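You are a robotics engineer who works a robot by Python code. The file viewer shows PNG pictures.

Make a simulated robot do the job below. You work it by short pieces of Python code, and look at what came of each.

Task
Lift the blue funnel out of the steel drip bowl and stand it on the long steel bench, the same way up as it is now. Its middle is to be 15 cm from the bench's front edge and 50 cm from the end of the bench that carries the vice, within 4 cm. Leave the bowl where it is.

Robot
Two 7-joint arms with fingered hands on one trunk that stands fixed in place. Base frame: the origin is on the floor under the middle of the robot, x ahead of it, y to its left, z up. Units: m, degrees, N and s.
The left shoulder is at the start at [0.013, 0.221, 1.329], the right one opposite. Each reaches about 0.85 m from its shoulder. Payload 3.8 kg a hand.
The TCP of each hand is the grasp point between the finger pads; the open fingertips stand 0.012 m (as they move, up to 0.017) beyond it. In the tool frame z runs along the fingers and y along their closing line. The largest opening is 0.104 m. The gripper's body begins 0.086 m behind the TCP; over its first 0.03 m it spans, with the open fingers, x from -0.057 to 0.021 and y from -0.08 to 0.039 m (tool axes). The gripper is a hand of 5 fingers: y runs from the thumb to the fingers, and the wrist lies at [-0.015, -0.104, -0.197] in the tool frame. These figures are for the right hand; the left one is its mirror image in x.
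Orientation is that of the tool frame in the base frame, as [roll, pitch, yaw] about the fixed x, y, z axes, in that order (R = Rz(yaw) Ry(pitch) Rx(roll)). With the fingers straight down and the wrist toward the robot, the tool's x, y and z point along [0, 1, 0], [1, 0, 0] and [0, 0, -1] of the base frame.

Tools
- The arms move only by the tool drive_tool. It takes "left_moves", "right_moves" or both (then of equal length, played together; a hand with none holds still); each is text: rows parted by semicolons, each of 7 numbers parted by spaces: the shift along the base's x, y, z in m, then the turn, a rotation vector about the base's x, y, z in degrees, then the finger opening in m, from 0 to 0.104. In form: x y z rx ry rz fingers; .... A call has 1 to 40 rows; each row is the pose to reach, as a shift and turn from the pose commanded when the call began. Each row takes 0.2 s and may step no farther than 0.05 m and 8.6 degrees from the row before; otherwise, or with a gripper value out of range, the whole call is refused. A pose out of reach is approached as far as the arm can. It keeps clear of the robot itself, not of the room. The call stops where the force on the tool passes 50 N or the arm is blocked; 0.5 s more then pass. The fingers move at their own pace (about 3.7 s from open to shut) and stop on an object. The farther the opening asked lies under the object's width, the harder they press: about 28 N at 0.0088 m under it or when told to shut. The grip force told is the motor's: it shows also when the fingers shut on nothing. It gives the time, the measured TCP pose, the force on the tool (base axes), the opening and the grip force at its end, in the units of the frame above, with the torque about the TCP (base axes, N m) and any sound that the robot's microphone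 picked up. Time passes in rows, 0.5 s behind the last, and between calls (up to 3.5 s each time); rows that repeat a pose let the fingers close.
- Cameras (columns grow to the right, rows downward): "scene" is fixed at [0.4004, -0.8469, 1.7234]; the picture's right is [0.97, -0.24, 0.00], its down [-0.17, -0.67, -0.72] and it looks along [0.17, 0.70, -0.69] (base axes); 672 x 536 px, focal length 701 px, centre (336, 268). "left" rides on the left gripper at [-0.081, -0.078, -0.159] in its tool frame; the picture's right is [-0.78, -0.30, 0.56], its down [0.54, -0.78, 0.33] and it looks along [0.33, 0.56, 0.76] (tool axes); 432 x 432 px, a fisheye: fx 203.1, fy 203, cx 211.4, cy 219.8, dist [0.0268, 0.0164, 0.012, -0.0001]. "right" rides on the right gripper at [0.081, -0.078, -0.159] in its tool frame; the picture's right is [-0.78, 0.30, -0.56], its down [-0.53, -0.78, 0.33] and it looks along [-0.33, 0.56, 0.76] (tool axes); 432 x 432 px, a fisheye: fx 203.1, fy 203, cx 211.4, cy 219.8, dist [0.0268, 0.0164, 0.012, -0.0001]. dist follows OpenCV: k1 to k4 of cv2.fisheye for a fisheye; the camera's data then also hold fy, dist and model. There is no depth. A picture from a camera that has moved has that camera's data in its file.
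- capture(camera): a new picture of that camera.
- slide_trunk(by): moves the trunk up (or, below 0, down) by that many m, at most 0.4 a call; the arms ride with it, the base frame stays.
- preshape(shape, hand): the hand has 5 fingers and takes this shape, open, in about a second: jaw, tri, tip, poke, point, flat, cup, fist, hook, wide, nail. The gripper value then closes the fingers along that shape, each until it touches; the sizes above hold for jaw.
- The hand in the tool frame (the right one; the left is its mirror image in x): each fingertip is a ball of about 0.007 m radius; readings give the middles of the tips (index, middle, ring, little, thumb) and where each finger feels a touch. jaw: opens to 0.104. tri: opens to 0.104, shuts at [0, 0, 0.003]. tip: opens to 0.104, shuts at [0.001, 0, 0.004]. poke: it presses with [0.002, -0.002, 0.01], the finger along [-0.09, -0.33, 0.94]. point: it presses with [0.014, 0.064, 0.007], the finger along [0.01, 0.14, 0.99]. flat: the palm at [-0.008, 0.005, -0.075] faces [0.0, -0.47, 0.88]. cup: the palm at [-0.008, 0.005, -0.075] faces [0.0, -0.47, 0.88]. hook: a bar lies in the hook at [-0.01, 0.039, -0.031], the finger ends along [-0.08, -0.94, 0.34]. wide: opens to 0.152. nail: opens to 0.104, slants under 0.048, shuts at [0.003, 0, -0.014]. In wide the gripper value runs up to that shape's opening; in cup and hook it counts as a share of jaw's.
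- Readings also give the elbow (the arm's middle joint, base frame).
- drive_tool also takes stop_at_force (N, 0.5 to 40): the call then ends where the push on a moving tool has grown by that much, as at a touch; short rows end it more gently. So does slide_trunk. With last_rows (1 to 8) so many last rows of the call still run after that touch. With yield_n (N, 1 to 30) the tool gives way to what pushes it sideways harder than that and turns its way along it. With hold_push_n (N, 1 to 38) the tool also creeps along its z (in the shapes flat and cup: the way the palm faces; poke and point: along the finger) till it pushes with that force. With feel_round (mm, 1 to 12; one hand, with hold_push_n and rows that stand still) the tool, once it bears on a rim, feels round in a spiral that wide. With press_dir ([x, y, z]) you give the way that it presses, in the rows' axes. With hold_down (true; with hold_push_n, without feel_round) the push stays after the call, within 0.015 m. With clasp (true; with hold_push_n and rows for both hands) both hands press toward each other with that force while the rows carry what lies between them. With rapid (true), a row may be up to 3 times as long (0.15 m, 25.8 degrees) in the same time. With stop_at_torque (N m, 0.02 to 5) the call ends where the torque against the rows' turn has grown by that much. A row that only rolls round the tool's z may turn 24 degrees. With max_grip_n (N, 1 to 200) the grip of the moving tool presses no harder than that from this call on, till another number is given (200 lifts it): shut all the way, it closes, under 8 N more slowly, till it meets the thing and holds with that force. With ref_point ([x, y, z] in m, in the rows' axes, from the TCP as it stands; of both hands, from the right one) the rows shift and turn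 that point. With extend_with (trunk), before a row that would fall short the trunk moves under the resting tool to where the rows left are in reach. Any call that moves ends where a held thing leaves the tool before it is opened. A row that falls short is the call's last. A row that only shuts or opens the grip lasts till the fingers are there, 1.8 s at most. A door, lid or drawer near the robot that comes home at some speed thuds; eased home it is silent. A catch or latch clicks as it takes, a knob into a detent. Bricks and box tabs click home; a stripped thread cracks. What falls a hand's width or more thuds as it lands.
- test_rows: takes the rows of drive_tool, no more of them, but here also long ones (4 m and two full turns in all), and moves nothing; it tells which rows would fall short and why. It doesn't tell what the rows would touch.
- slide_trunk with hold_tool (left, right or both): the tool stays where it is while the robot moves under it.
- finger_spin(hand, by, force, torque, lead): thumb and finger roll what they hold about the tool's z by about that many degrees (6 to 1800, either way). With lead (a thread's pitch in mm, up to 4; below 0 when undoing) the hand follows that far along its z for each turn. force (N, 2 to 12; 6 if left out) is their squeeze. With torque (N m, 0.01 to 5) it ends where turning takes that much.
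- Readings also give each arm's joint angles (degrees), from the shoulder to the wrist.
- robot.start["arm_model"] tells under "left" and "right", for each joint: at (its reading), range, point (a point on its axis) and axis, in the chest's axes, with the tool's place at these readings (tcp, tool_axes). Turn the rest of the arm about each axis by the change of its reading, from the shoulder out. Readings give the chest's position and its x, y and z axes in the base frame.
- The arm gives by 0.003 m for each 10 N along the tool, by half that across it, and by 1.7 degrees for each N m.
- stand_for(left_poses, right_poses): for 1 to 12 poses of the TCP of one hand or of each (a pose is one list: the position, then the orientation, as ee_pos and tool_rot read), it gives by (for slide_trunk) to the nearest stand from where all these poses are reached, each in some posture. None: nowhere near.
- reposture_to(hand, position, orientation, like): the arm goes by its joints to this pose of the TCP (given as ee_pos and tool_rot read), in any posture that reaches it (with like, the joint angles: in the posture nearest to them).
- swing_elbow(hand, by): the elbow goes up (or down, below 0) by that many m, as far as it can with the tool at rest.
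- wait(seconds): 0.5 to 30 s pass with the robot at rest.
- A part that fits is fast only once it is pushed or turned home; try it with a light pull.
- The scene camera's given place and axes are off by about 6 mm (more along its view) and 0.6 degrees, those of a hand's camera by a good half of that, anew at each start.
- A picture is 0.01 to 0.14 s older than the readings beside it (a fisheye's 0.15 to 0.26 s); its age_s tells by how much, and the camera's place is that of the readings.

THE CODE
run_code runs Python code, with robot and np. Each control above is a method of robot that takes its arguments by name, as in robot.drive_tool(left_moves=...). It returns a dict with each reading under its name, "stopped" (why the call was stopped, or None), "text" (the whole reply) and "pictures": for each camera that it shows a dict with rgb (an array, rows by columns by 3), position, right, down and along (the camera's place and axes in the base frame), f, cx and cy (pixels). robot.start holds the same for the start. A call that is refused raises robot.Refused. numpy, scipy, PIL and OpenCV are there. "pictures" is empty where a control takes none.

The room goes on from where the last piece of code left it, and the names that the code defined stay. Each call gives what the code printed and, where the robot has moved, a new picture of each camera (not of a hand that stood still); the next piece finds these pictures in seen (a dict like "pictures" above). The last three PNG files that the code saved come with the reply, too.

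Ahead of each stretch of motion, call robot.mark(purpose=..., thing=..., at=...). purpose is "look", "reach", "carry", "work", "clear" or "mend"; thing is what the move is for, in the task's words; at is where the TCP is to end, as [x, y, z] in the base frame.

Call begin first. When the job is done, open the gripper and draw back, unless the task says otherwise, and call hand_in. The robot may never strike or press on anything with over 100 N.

Request:
begin()

```text
The code runs in /workdir/runs/start0.
clock: 0.0
left_ee_pos: [0.4282, -0.0475, 1.2987]
left_tool_rot: [180.0, 0.1, 90.1]
left_wrist_force: [0.1, 0.7, -0.6]
left_ft_torque: [-0.02, -0.03, -0.01]
left_grip_width: 0.1037
left_gripper_force: 0.0
left_shape: jaw
left_fingertips: [[-0.0061, 0.0583, 0.0032], [0.0117, 0.0599, 0.0044], [0.0279, 0.0599, -0.0002], [0.0432, 0.057, -0.0189], [0.0006, -0.0591, 0.0022]]
left_joint angles: [115.0, 19.3, -86.3, 102.8, -101.7, 92.1, -97.1]
left_elbow: [0.2719, 0.2861, 1.4471]
right_ee_pos: [0.3334, -0.3721, 1.264]
right_tool_rot: [-179.9, 0.1, 90.1]
right_wrist_force: [-0.1, -0.6, -0.4]
right_ft_torque: [0.01, 0.02, 0.0]
right_grip_width: 0.1035
right_gripper_force: 0.0
right_shape: jaw
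right_fingertips: [[0.0061, 0.0586, 0.0033], [-0.0115, 0.059, 0.0043], [-0.0281, 0.0581, -0.0001], [-0.0431, 0.0567, -0.0188], [0.0, -0.0591, 0.0026]]
right_joint angles: [64.7, 116.3, -42.5, 133.4, 99.3, -65.4, 26.1]
right_elbow: [-0.0759, -0.4937, 1.3948]
trunk travel left (down, up): [-0.399, 0.057]
chest position: [-0.0278, -0.0001, 1.3292]
chest axes: [[1.0, -0.0004, -0.0099], [0.0004, 1.0, 0.0001], [0.0099, -0.0001, 1.0]]
at 0 s; pictures: scene, right, left
```

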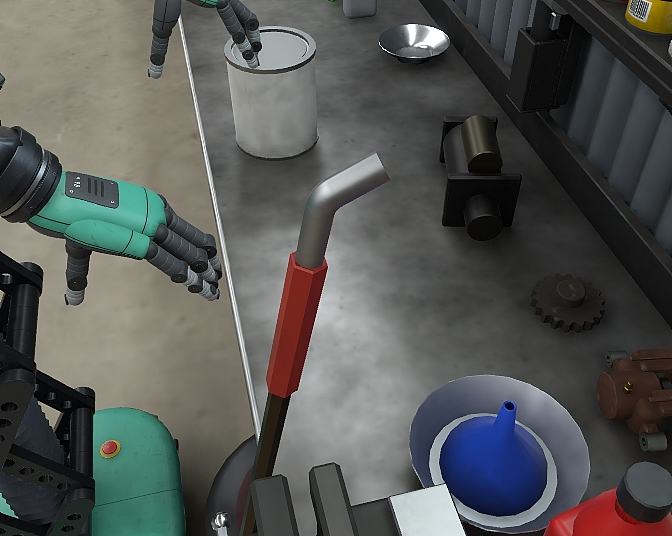

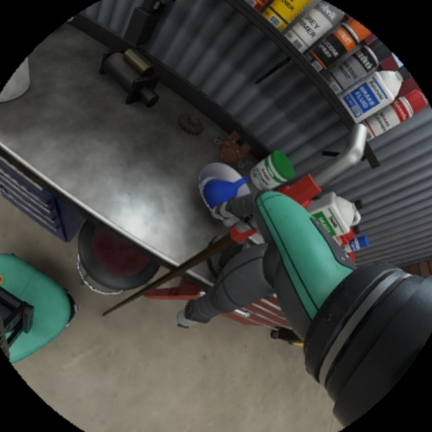

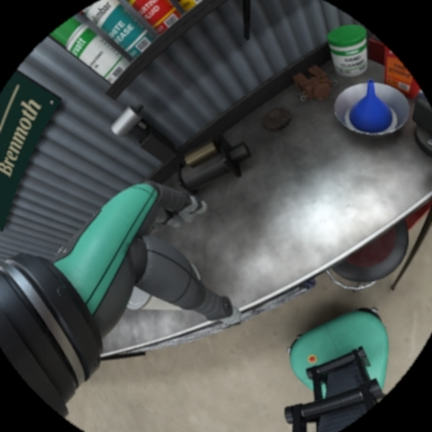

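```python
from PIL import Image
import cv2
S=robot.start
print(S.keys())
for k,p in S['pictures'].items():
    print(k,{a:b for a,b in p.items() if a!='rgb'})
    im=Image.fromarray(p['rgb']); im.save(k+'0_raw.png')
for k,p in S['pictures'].items():
    im=Image.fromarray(p['rgb']); s=2 if k=='scene' else 3
    im.resize((im.width*s,im.height*s),Image.LANCZOS).save(k+'0.png')
print(S['arm_model'])
```

```text
dict_keys(['stopped', 'text', 'clock', 'left_ee_pos', 'left_tool_rot', 'left_wrist_force', 'left_ft_torque', 'left_grip_width', 'left_gripper_force', 'left_shape', 'left_fingertips', 'left_joint angles', 'left_elbow', 'right_ee_pos', 'right_tool_rot', 'right_wrist_force', 'right_ft_torque', 'right_grip_width', 'right_gripper_force', 'right_shape', 'right_fingertips', 'right_joint angles', 'right_elbow', 'trunk travel left (down, up)', 'chest position', 'chest axes', 'pictures', 'arm_model'])
scene {'position': array([ 0.4004, -0.8469,  1.7234]), 'right': array([ 0.9707, -0.2404,  0.    ]), 'down': array([-0.1662, -0.6709, -0.7226]), 'along': array([ 0.1737,  0.7014, -0.6912]), 'f': 701.2, 'cx': 336.0, 'cy': 268.0, 'age_s': 0.108}
right {'position': array([ 0.2548, -0.2902,  1.4215]), 'right': array([ 0.2972, -0.7772,  0.5547]), 'down': array([-0.7776, -0.5341, -0.3317]), 'along': array([ 0.5541, -0.3327, -0.7631]), 'f': 203.1, 'cx': 211.4, 'cy': 219.8, 'fy': 203.0, 'dist': array([ 0.0268,  0.0164,  0.012 , -0.0001]), 'model': 'fisheye', 'age_s': 0.2}
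left {'position': array([ 0.3504, -0.1301,  1.4573]), 'right': array([-0.2958, -0.7759, -0.5573]), 'down': array([-0.7756,  0.5355, -0.3339]), 'along': array([ 0.5576,  0.3334, -0.7603]), 'f': 203.1, 'cx': 211.4, 'cy': 219.8, 'fy': 203.0, 'dist': array([ 0.0268,  0.0164,  0.012 , -0.0001]), 'model': 'fisheye', 'age_s': 0.18}
{'left': {'at': [115.02, 19.25, -86.31, 102.79, -101.73, 92.12, -97.06], 'range': [[-66.0, 170.0], [-23.0, 147.0], [-147.0, 147.0], [2.0, 144.0], [-164.0, 164.0], [-115.0, 115.0], [-172.0, 172.0]], 'point': [[0.0398, 0.1522, 0.0002], [0.0398, 0.2212, 0.0002], [0.1148, 0.2501, 0.0352], [0.2977, 0.2897, 0.1227], [0.332, 0.1889, 0.1464], [0.3487, -0.0323, 0.1697], [0.3823, -0.0322, 0.1261]], 'axis': [[0.0, -1.0, 0.0001], [-0.423, 0.0001, 0.9061], [-0.8555, -0.3297, -0.3993], [0.4413, -0.0608, -0.8953], [-0.0749, 0.9917, -0.1043], [0.7858, 0.1231, 0.6061], [-0.6108, -0.0002, 0.7918]], 'slides': [False, False, False, False, False, False, False], 'tcp': [0.4553, -0.0472, -0.0264], 'tool_axes': [[-0.0003, 1.0, 0.0001], [0.9999, 0.0003, 0.0113], [0.0113, 0.0001, -0.9999]]}, 'right': {'at': [64.71, 116.26, -42.48, 133.43, 99.34, -65.36, 26.09], 'range': [[-66.0, 170.0], [-23.0, 147.0], [-147.0, 147.0], [2.0, 144.0], [-164.0, 164.0], [-115.0, 115.0], [-172.0, 172.0]], 'point': [[0.0398, -0.1519, 0.0003], [0.0398, -0.221, 0.0003], [0.0048, -0.2995, 0.0168], [-0.0515, -0.4917, 0.0676], [0.0521, -0.4751, 0.0974], [0.2531, -0.386, 0.1345], [0.2866, -0.386, 0.0909]], 'axis': [[0.0, -1.0, 0.0001], [-0.4271, -0.0001, -0.9042], [-0.4001, -0.8968, 0.1891], [-0.3096, 0.3264, 0.8931], [0.9015, 0.3996, 0.1665], [0.3487, -0.8982, 0.2675], [0.6089, 0.0002, -0.7932]], 'slides': [False, False, False, False, False, False, False], 'tcp': [0.3593, -0.3709, -0.0618], 'tool_axes':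 [[0.0001, 1.0, 0.0004], [1.0, -0.0001, 0.009], [0.009, 0.0004, -1.0]]}}
at 0 s; pictures: scene0.png, right0.png, left0.png
```

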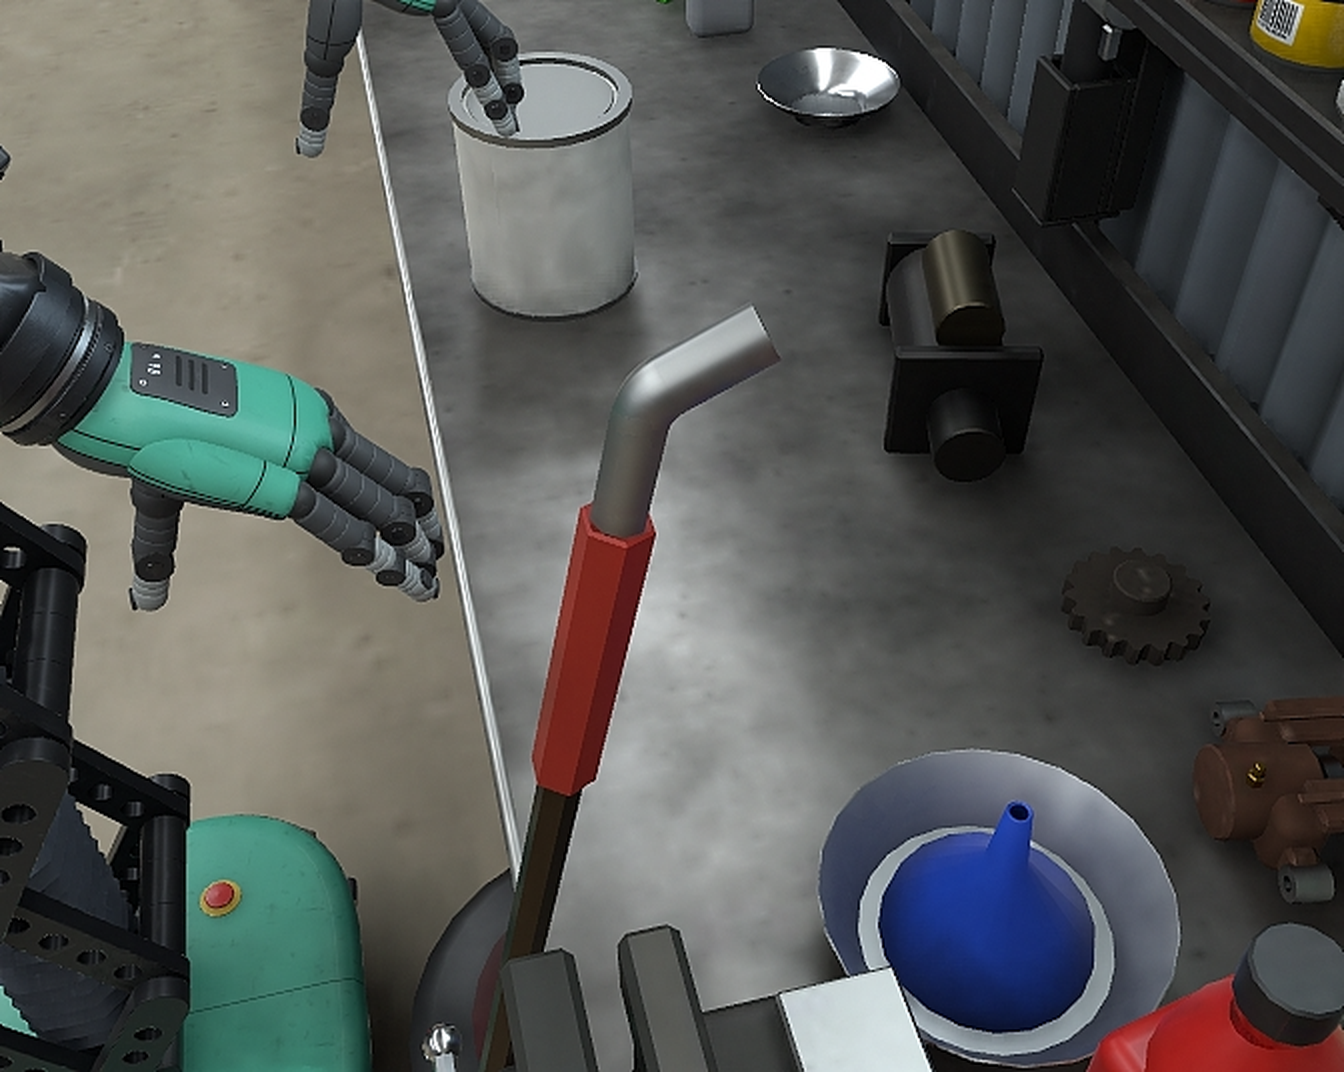

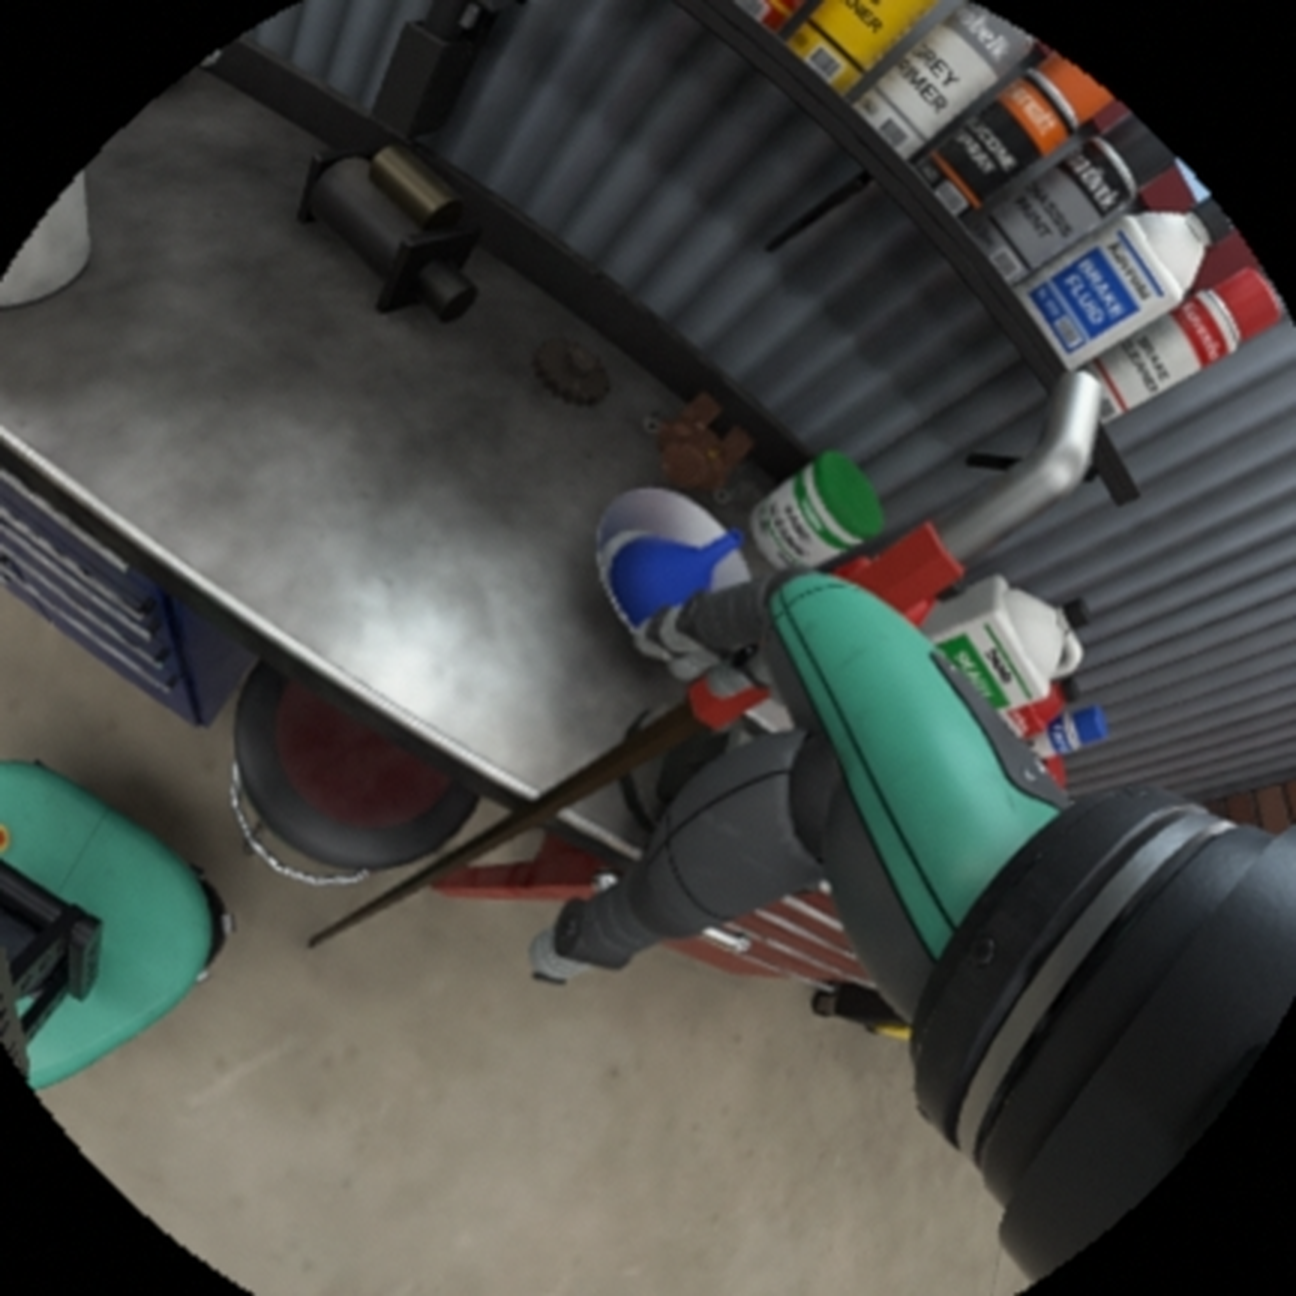

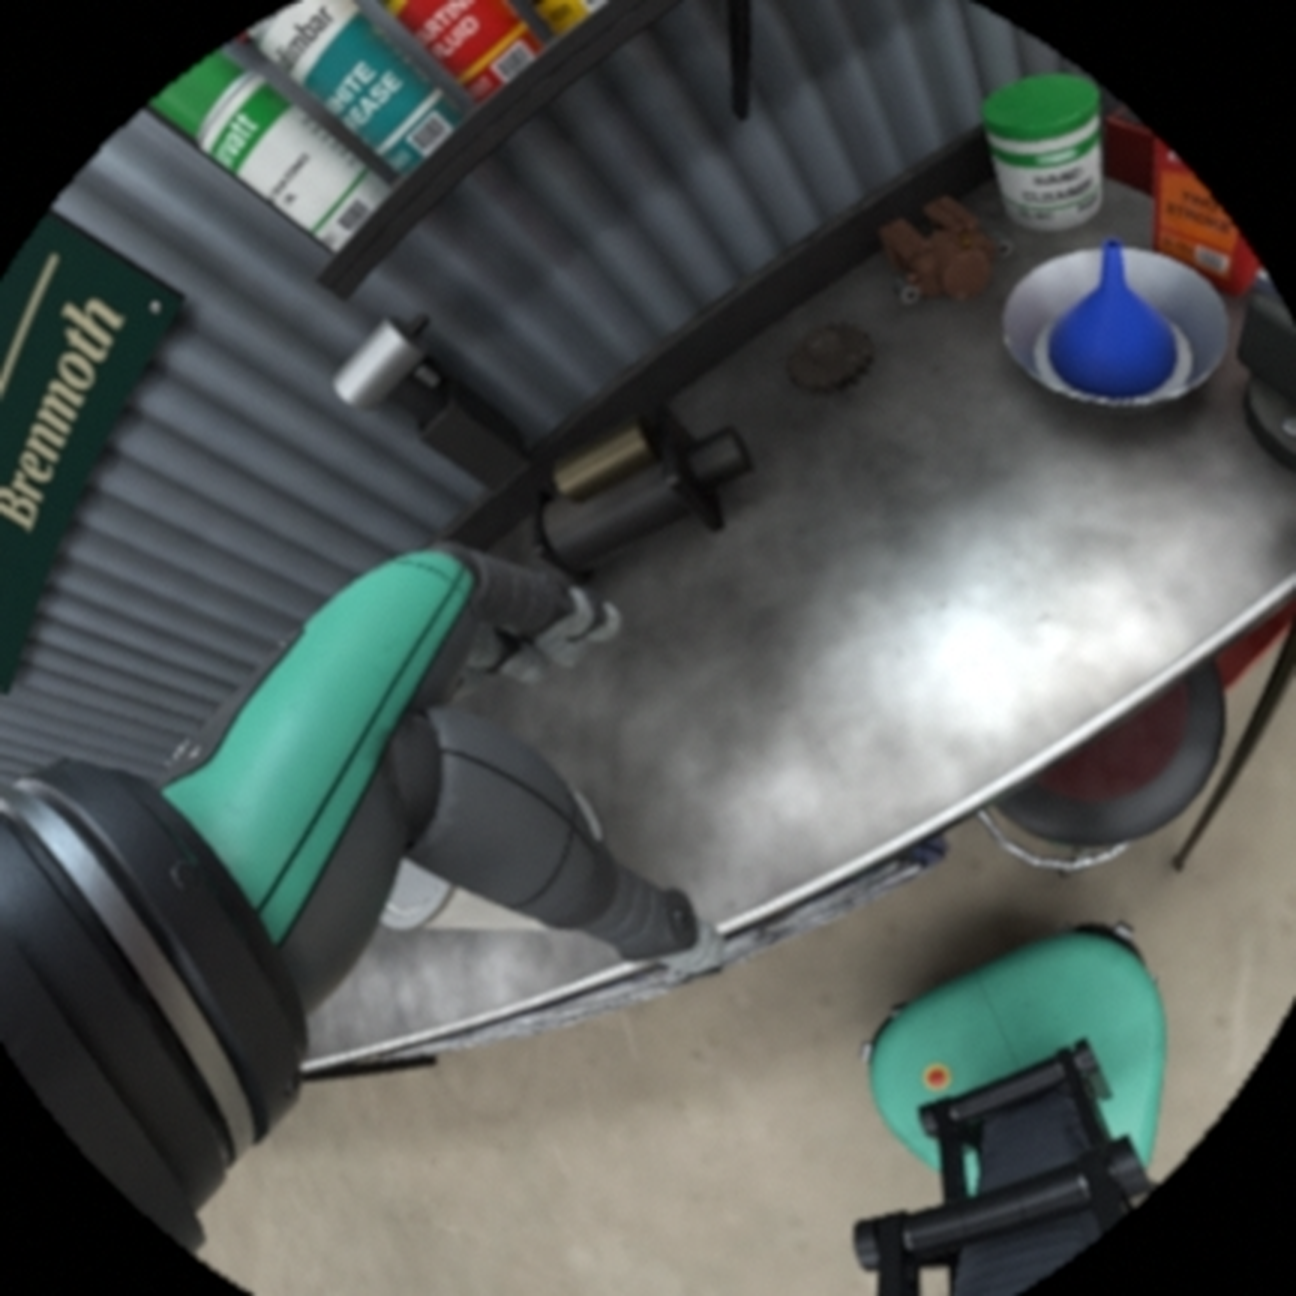

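```python
P0=S['pictures']
def ray(p,u,v):
    if p.get('model')=='fisheye':
        xd=(u-p['cx'])/p['f']; yd=(v-p['cy'])/p['fy']
        td=np.hypot(xd,yd); k=p['dist']; t=td
        for i in range(30):
            f=t*(1+k[0]*t**2+k[1]*t**4+k[2]*t**6+k[3]*t**8)-td
            df=1+3*k[0]*t**2+5*k[1]*t**4+7*k[2]*t**6+9*k[3]*t**8
            t-=f/df
        d=np.array([np.sin(t)*xd/max(td,1e-9),np.sin(t)*yd/max(td,1e-9),np.cos(t)])
    else:
        d=np.array([(u-p['cx'])/p['f'],(v-p['cy'])/p['f'],1.])
    w=d[0]*np.array(p['right'])+d[1]*np.array(p['down'])+d[2]*np.array(p['along'])
    return np.array(p['position']),w/np.linalg.norm(w)
def proj(p,X):
    X=np.atleast_2d(X)-p['position']
    x=X@p['right'];y=X@p['down'];z=X@p['along']
    if p.get('model')=='fisheye':
        r=np.hypot(x,y);t=np.arctan2(r,z);k=p['dist']
        td=t*(1+k[0]*t**2+k[1]*t**4+k[2]*t**6+k[3]*t**8)
        return np.c_[p['cx']+p['f']*td*x/np.maximum(r,1e-9),p['cy']+p['fy']*td*y/np.maximum(r,1e-9)]
    return np.c_[p['cx']+p['f']*x/z,p['cy']+p['f']*y/z]
def tri(obs):
    A=np.zeros((3,3));b=np.zeros(3);rs=[]
    for p,u,v in obs:
        o,d=ray(p,u,v);M=np.eye(3)-np.outer(d,d);A+=M;b+=M@o;rs.append((o,d))
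    X=np.linalg.solve(A,b)
    return X.round(4),[round(float(np.linalg.norm(np.cross(X-o,d))),4) for o,d in rs]
def onz(p,u,v,z):
    o,d=ray(p,u,v);return (o+d*(z-o[2])/d[2]).round(4)
sc,R0,L0=P0['scene'],P0['right'],P0['left']
def s2(u,v): return (sc,(u+.5)/2-.5,(v+.5)/2-.5)
def r3(u,v): return (R0,(u+.5)/3-.5,(v+.5)/3-.5)
def l3(u,v): return (L0,(u+.5)/3-.5,(v+.5)/3-.5)
print('spout tip',tri([s2(1019,812),r3(737,537),l3(1113,243)]))
print('gear hub top',tri([s2(1142,580),r3(578,360),l3(826,343)]))
print('bar tip',tri([s2(766,332),r3(1082,378)]))
print('bar bend',tri([s2(645,400),r3(1055,470)]))
print('sleeve top',tri([s2(618,522),r3(945,548)]))
print('sleeve bottom',tri([s2(565,780),r3(700,705)]))
print('bar foot',tri([r3(311,944),l3(1179,866)]))
print('brass nipple',tri([s2(1256,772),r3(713,454),l3(962,241)]))
print('estop',tri([s2(220,895),l3(937,1076)]))
def crop(p,box,s,name):
    im=Image.fromarray(p['rgb']).crop(box); im=im.resize((im.width*s,im.height*s),Image.BICUBIC); im.save(name)
crop(sc,(390,350,672,536),5,'a.png')
crop(L0,(300,10,432,170),8,'b.png')
crop(R0,(180,130,400,360),5,'c.png')
```

```text
spout tip (array([ 0.671 , -0.4788,  1.1105]), [0.0098, 0.0118, 0.0047])
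gear hub top (array([ 0.8707, -0.27  ,  1.0195]), [0.0152, 0.0158, 0.0064])
bar tip (array([ 0.5337, -0.4469,  1.4175]), [0.0057, 0.0057])
bar bend (array([ 0.4858, -0.447 ,  1.3916]), [0.0088, 0.0088])
sleeve top (array([ 0.4729, -0.4461,  1.3328]), [0.0082, 0.0082])
sleeve bottom (array([ 0.4423, -0.4445,  1.1729]), [0.0064, 0.0064])
bar foot (array([ 0.2047, -0.4352,  0.1086]), [0.0105, 0.0105])
brass nipple (array([ 0.8438, -0.4521,  1.0503]), [0.0115, 0.0147, 0.0045])
estop (array([0.11  , 0.1187, 0.3314]), [0.0012, 0.0012])
at 0 s; pictures: a.png, b.png, c.png
```

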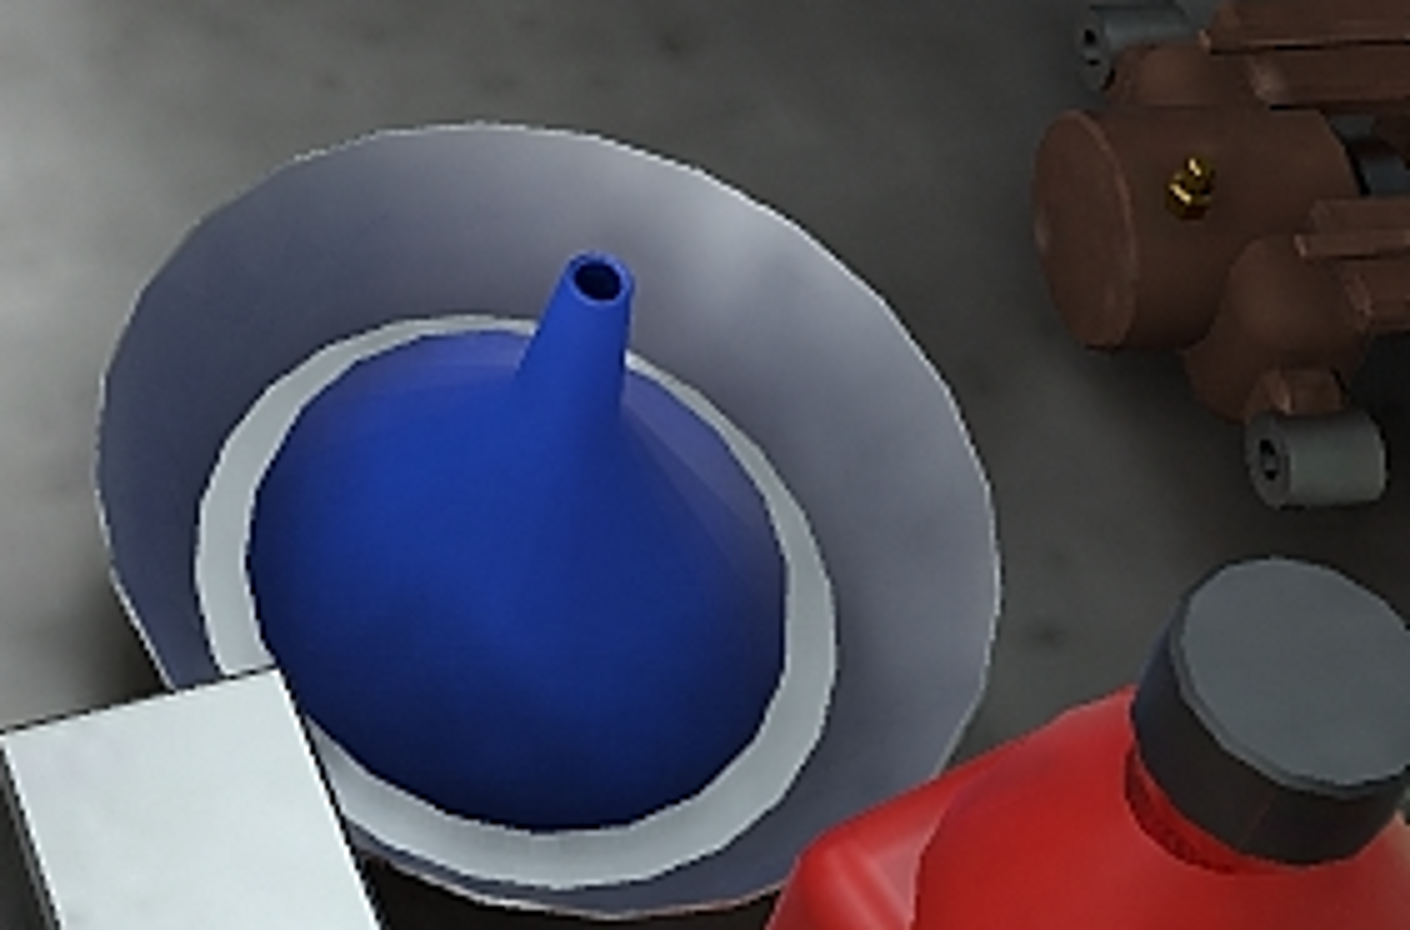

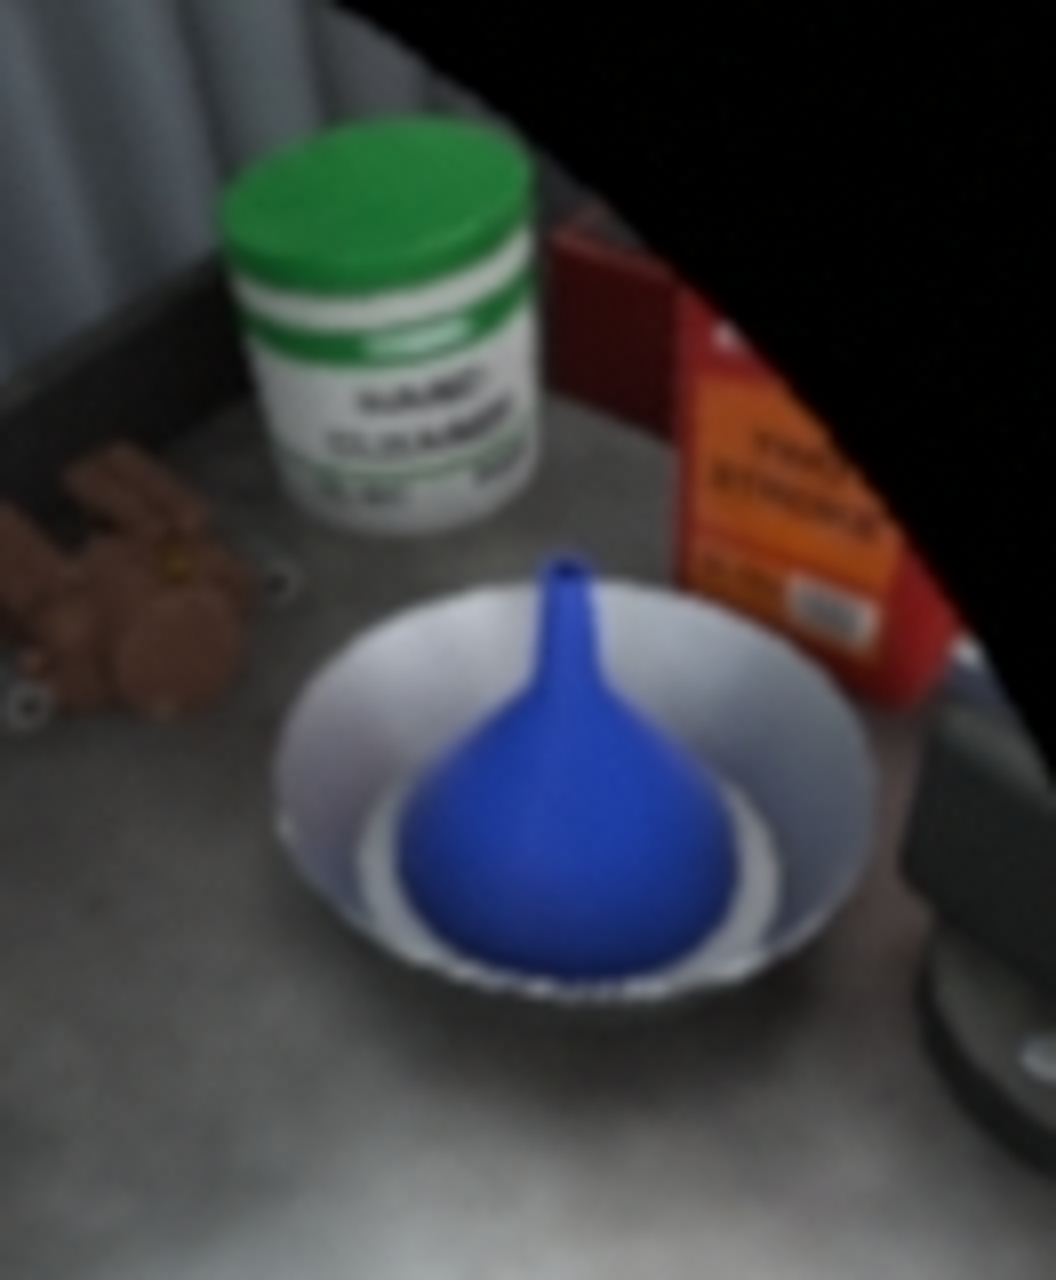

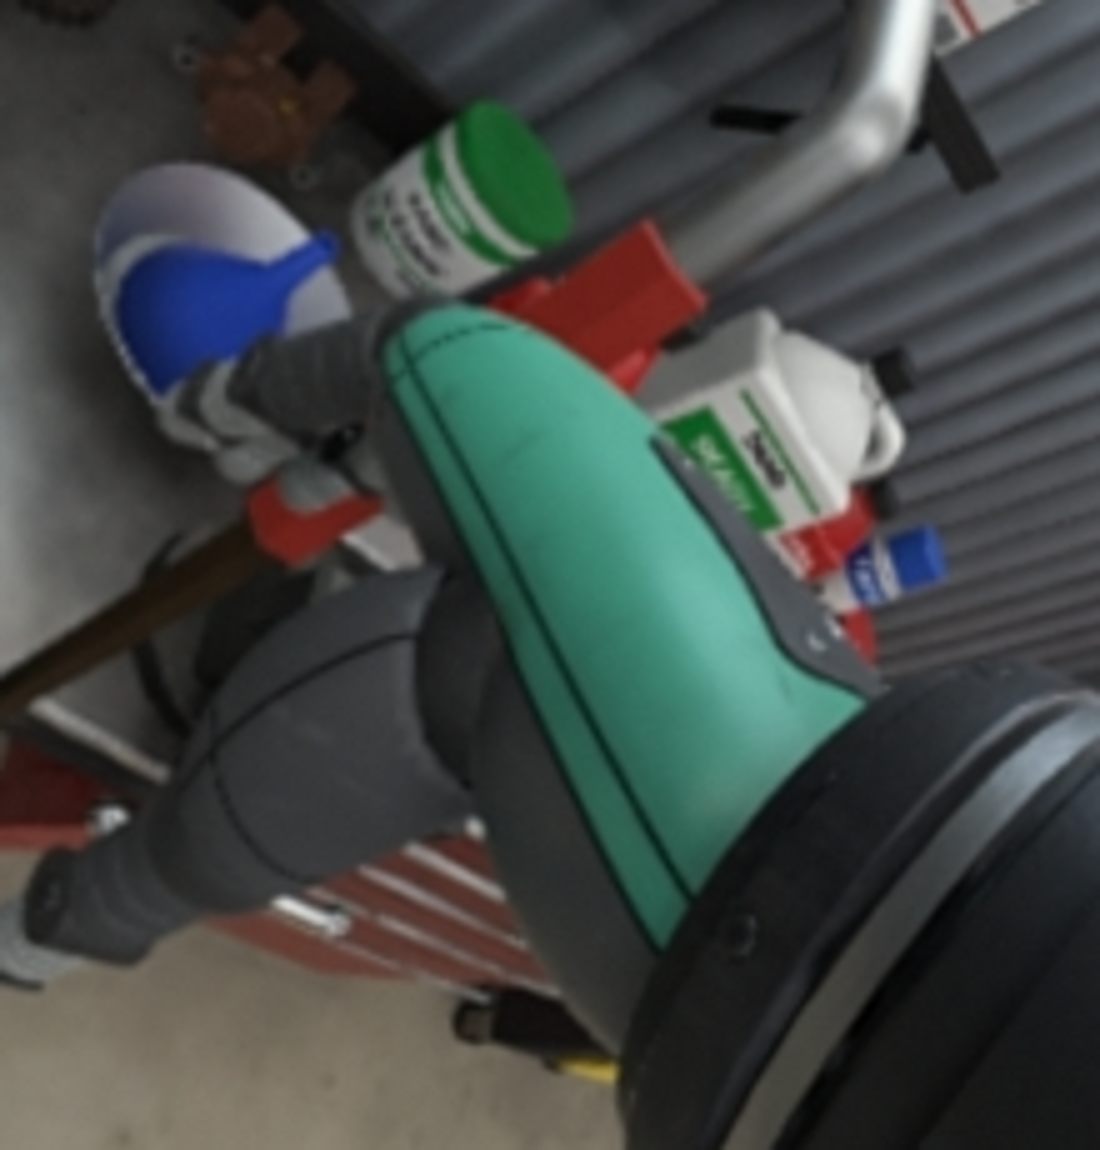

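```python
from scipy.spatial.transform import Rotation as Rot
from PIL import ImageDraw
def Rm(rpy): return Rot.from_euler('xyz',rpy,degrees=True).as_matrix()
def tips(r,h): return np.array(r[h+'_ee_pos'])+np.array(r[h+'_fingertips'])@Rm(r[h+'_tool_rot']).T
def cropm(p,box,s,pts=None,name=None,lines=None,gamma=1):
    a=p['rgb']
    if gamma!=1: a=(255*(a/255.)**gamma).astype(np.uint8)
    im=Image.fromarray(a).crop(box); im=im.resize((im.width*s,im.height*s),Image.BICUBIC)
    d=ImageDraw.Draw(im)
    f=lambda uv:((uv[0]-box[0]+.5)*s,(uv[1]-box[1]+.5)*s)
    if pts is not None:
        for uv in proj(p,pts):
            x,y=f(uv); d.ellipse((x-3,y-3,x+3,y+3),outline=(255,0,0),width=2)
    if lines is not None:
        for L in lines:
            d.line([f(uv) for uv in proj(p,L)],fill=(255,255,0),width=1)
    if name: im.save(name)
    return im
T=np.r_[tips(S,'right'),tips(S,'left')]
print(T.round(4)); print(proj(sc,T).round(1))
a=cropm(sc,(40,220,240,320),7,T); b=cropm(sc,(120,0,320,100),7,T)
im=Image.new('RGB',(1400,1400)); im.paste(a,(0,0)); im.paste(b,(0,700)); im.save('a.png')
cropm(R0,(160,180,300,340),8,T[:5],'b.png');cropm(L0,(130,180,270,340),8,T[5:],'c.png')
print(proj(R0,T[:5]).round(1),proj(L0,T[5:]).round(1))
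```

```text
[[ 0.392  -0.3659  1.2606]
 [ 0.3924 -0.3835  1.2596]
 [ 0.3915 -0.4001  1.264 ]
 [ 0.3902 -0.4151  1.2828]
 [ 0.2743 -0.3722  1.2615]
 [ 0.4865 -0.0535  1.2955]
 [ 0.4881 -0.0357  1.2943]
 [ 0.4881 -0.0195  1.2989]
 [ 0.4851 -0.0042  1.3175]
 [ 0.3691 -0.047   1.2965]]
[[203.6 282. ]
 [206.3 295.8]
 [206.8 305.5]
 [204.4 303.2]
 [ 72.9 308.3]
 [249.4  76. ]
 [248.5  70. ]
 [246.2  60.6]
 [240.8  41.6]
 [152.5  84.2]]
[[220.8 208.2]
 [232.1 216.8]
 [244.9 223.8]
 [265.3 226.4]
 [188.8 315.9]] [[202.8 210.3]
 [191.2 218.2]
 [178.5 224.4]
 [158.3 228.4]
 [234.4 317.8]]
at 0 s; pictures: a.png, b.png, c.png
```

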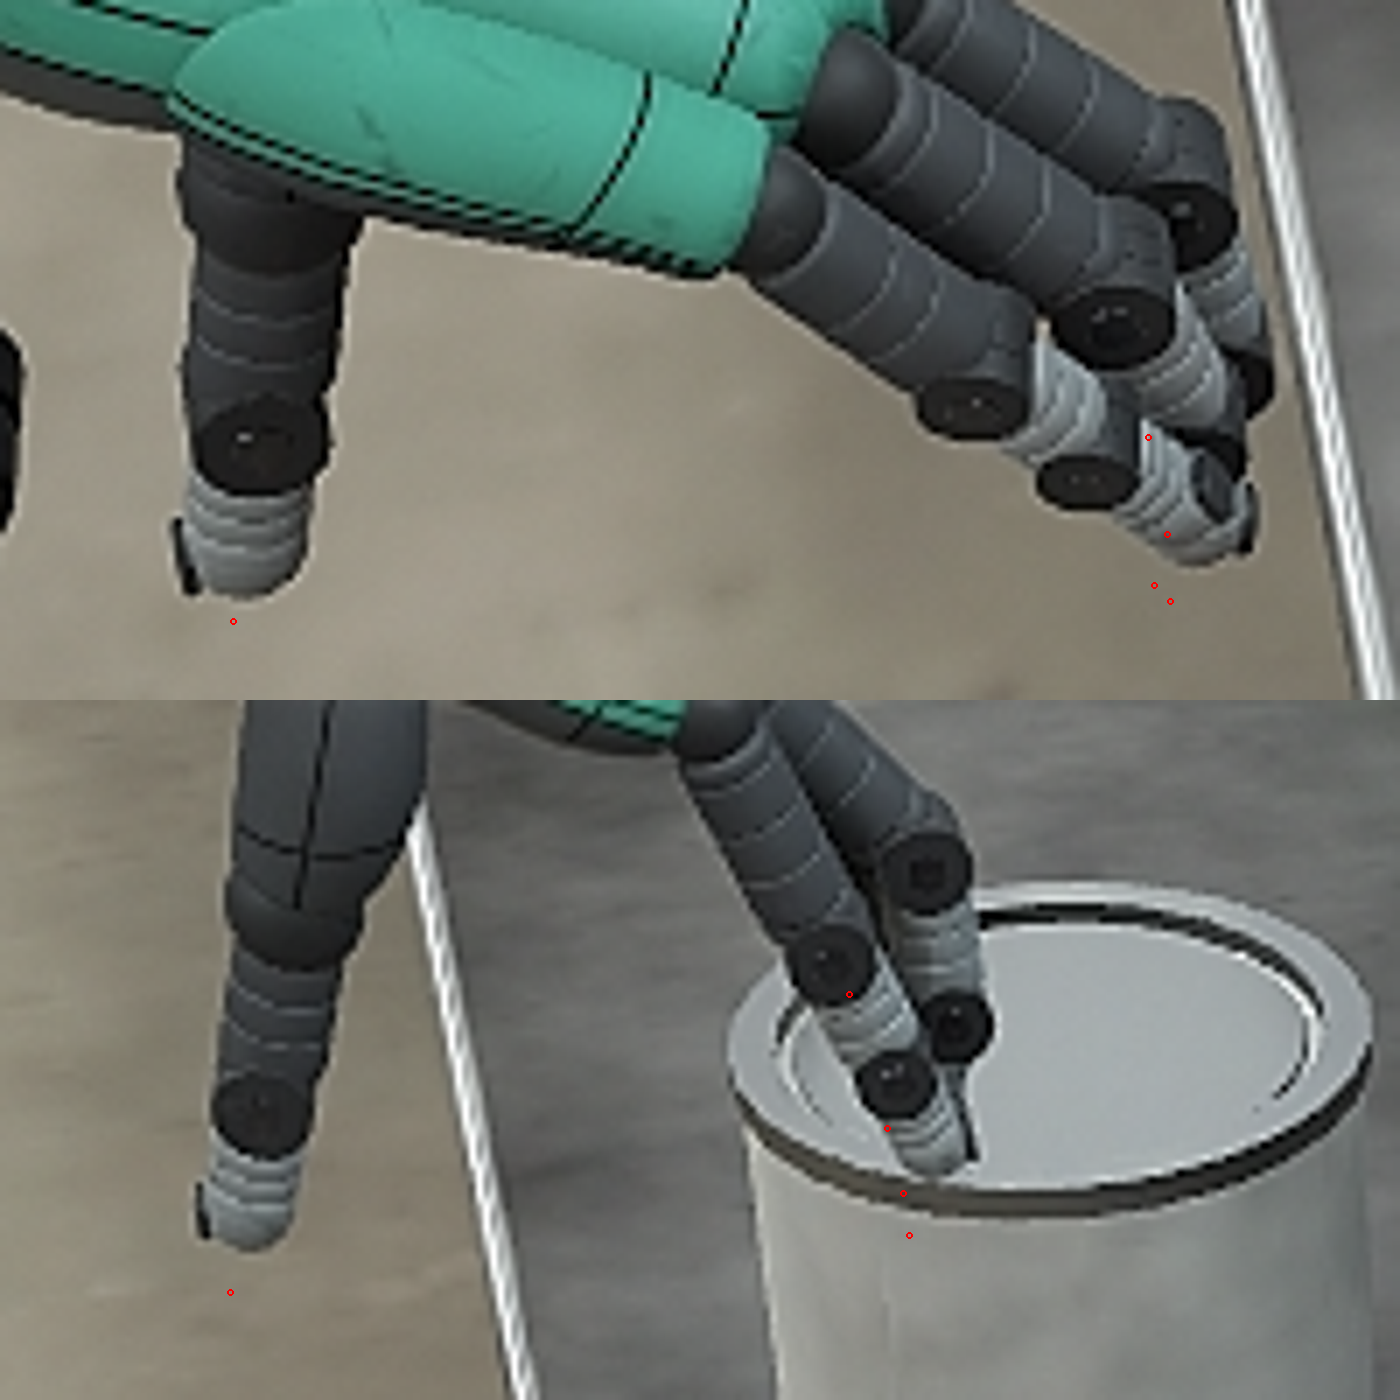

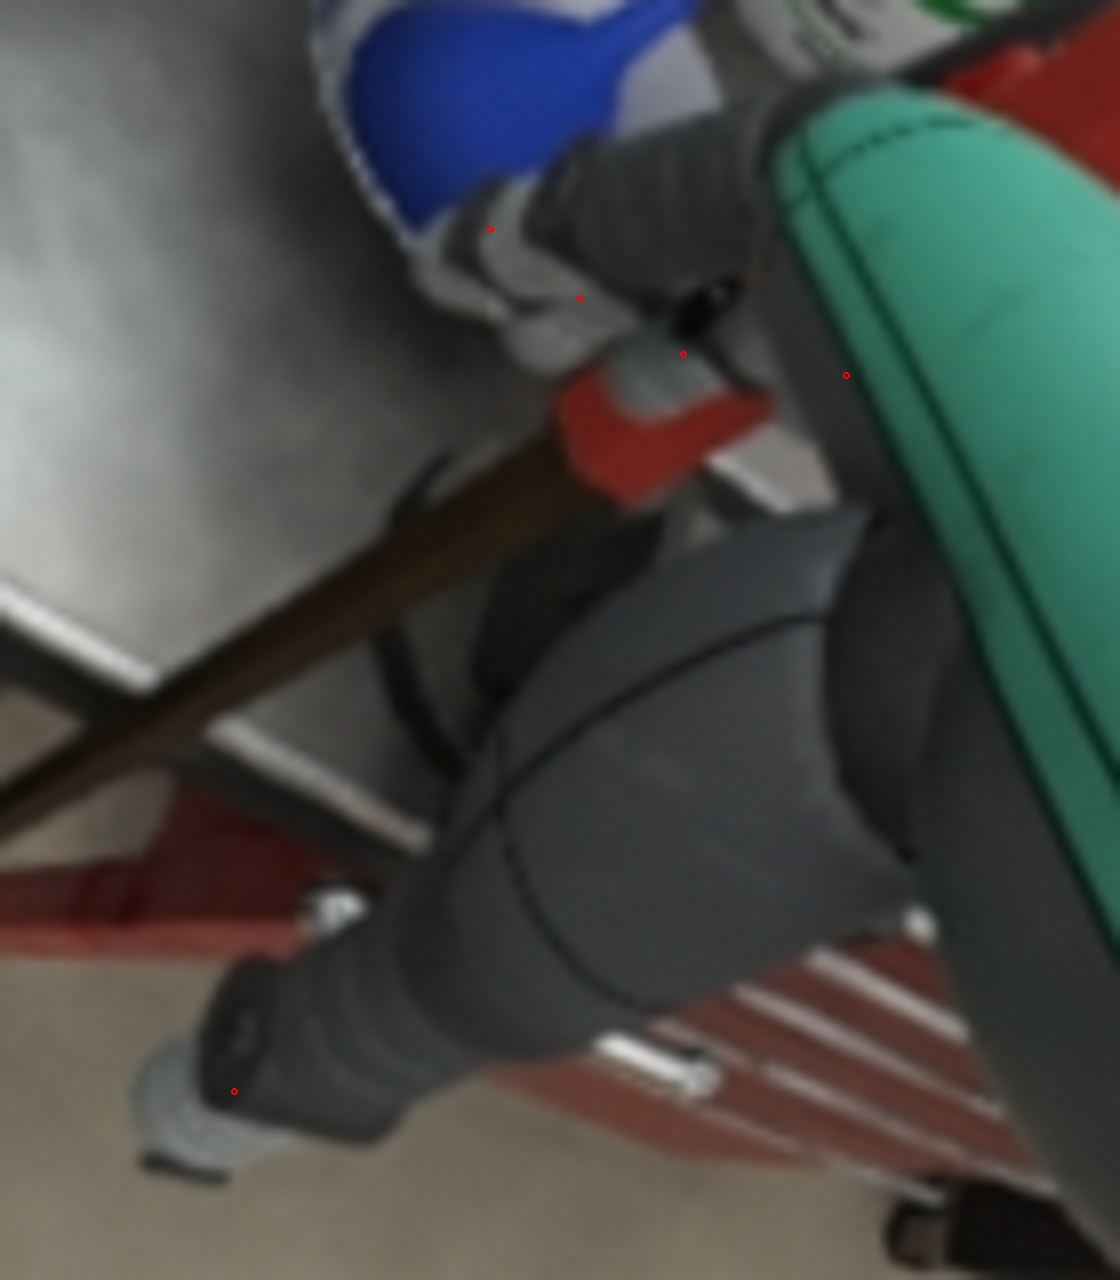

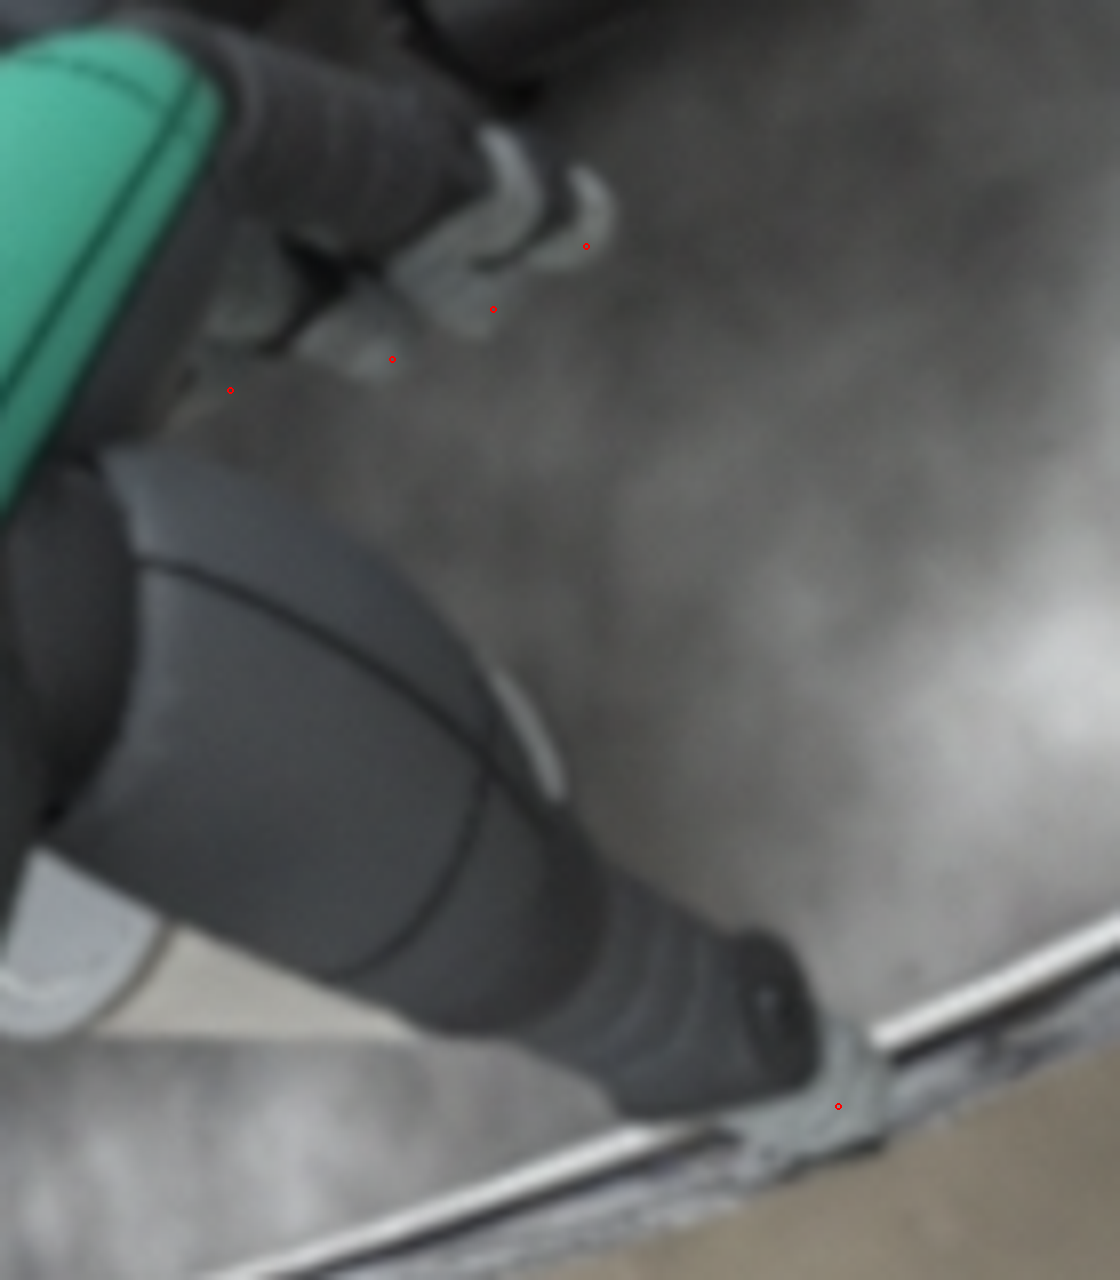

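```python
cropm(sc,(420,100,672,470),4,None,'a.png',gamma=.6)
cropm(R0,(85,30,265,190),8,None,'b.png',gamma=.6)
cropm(L0,(165,50,345,205),8,None,'c.png',gamma=.6)
```

```text
at 0 s; pictures: a.png, b.png, c.png
```

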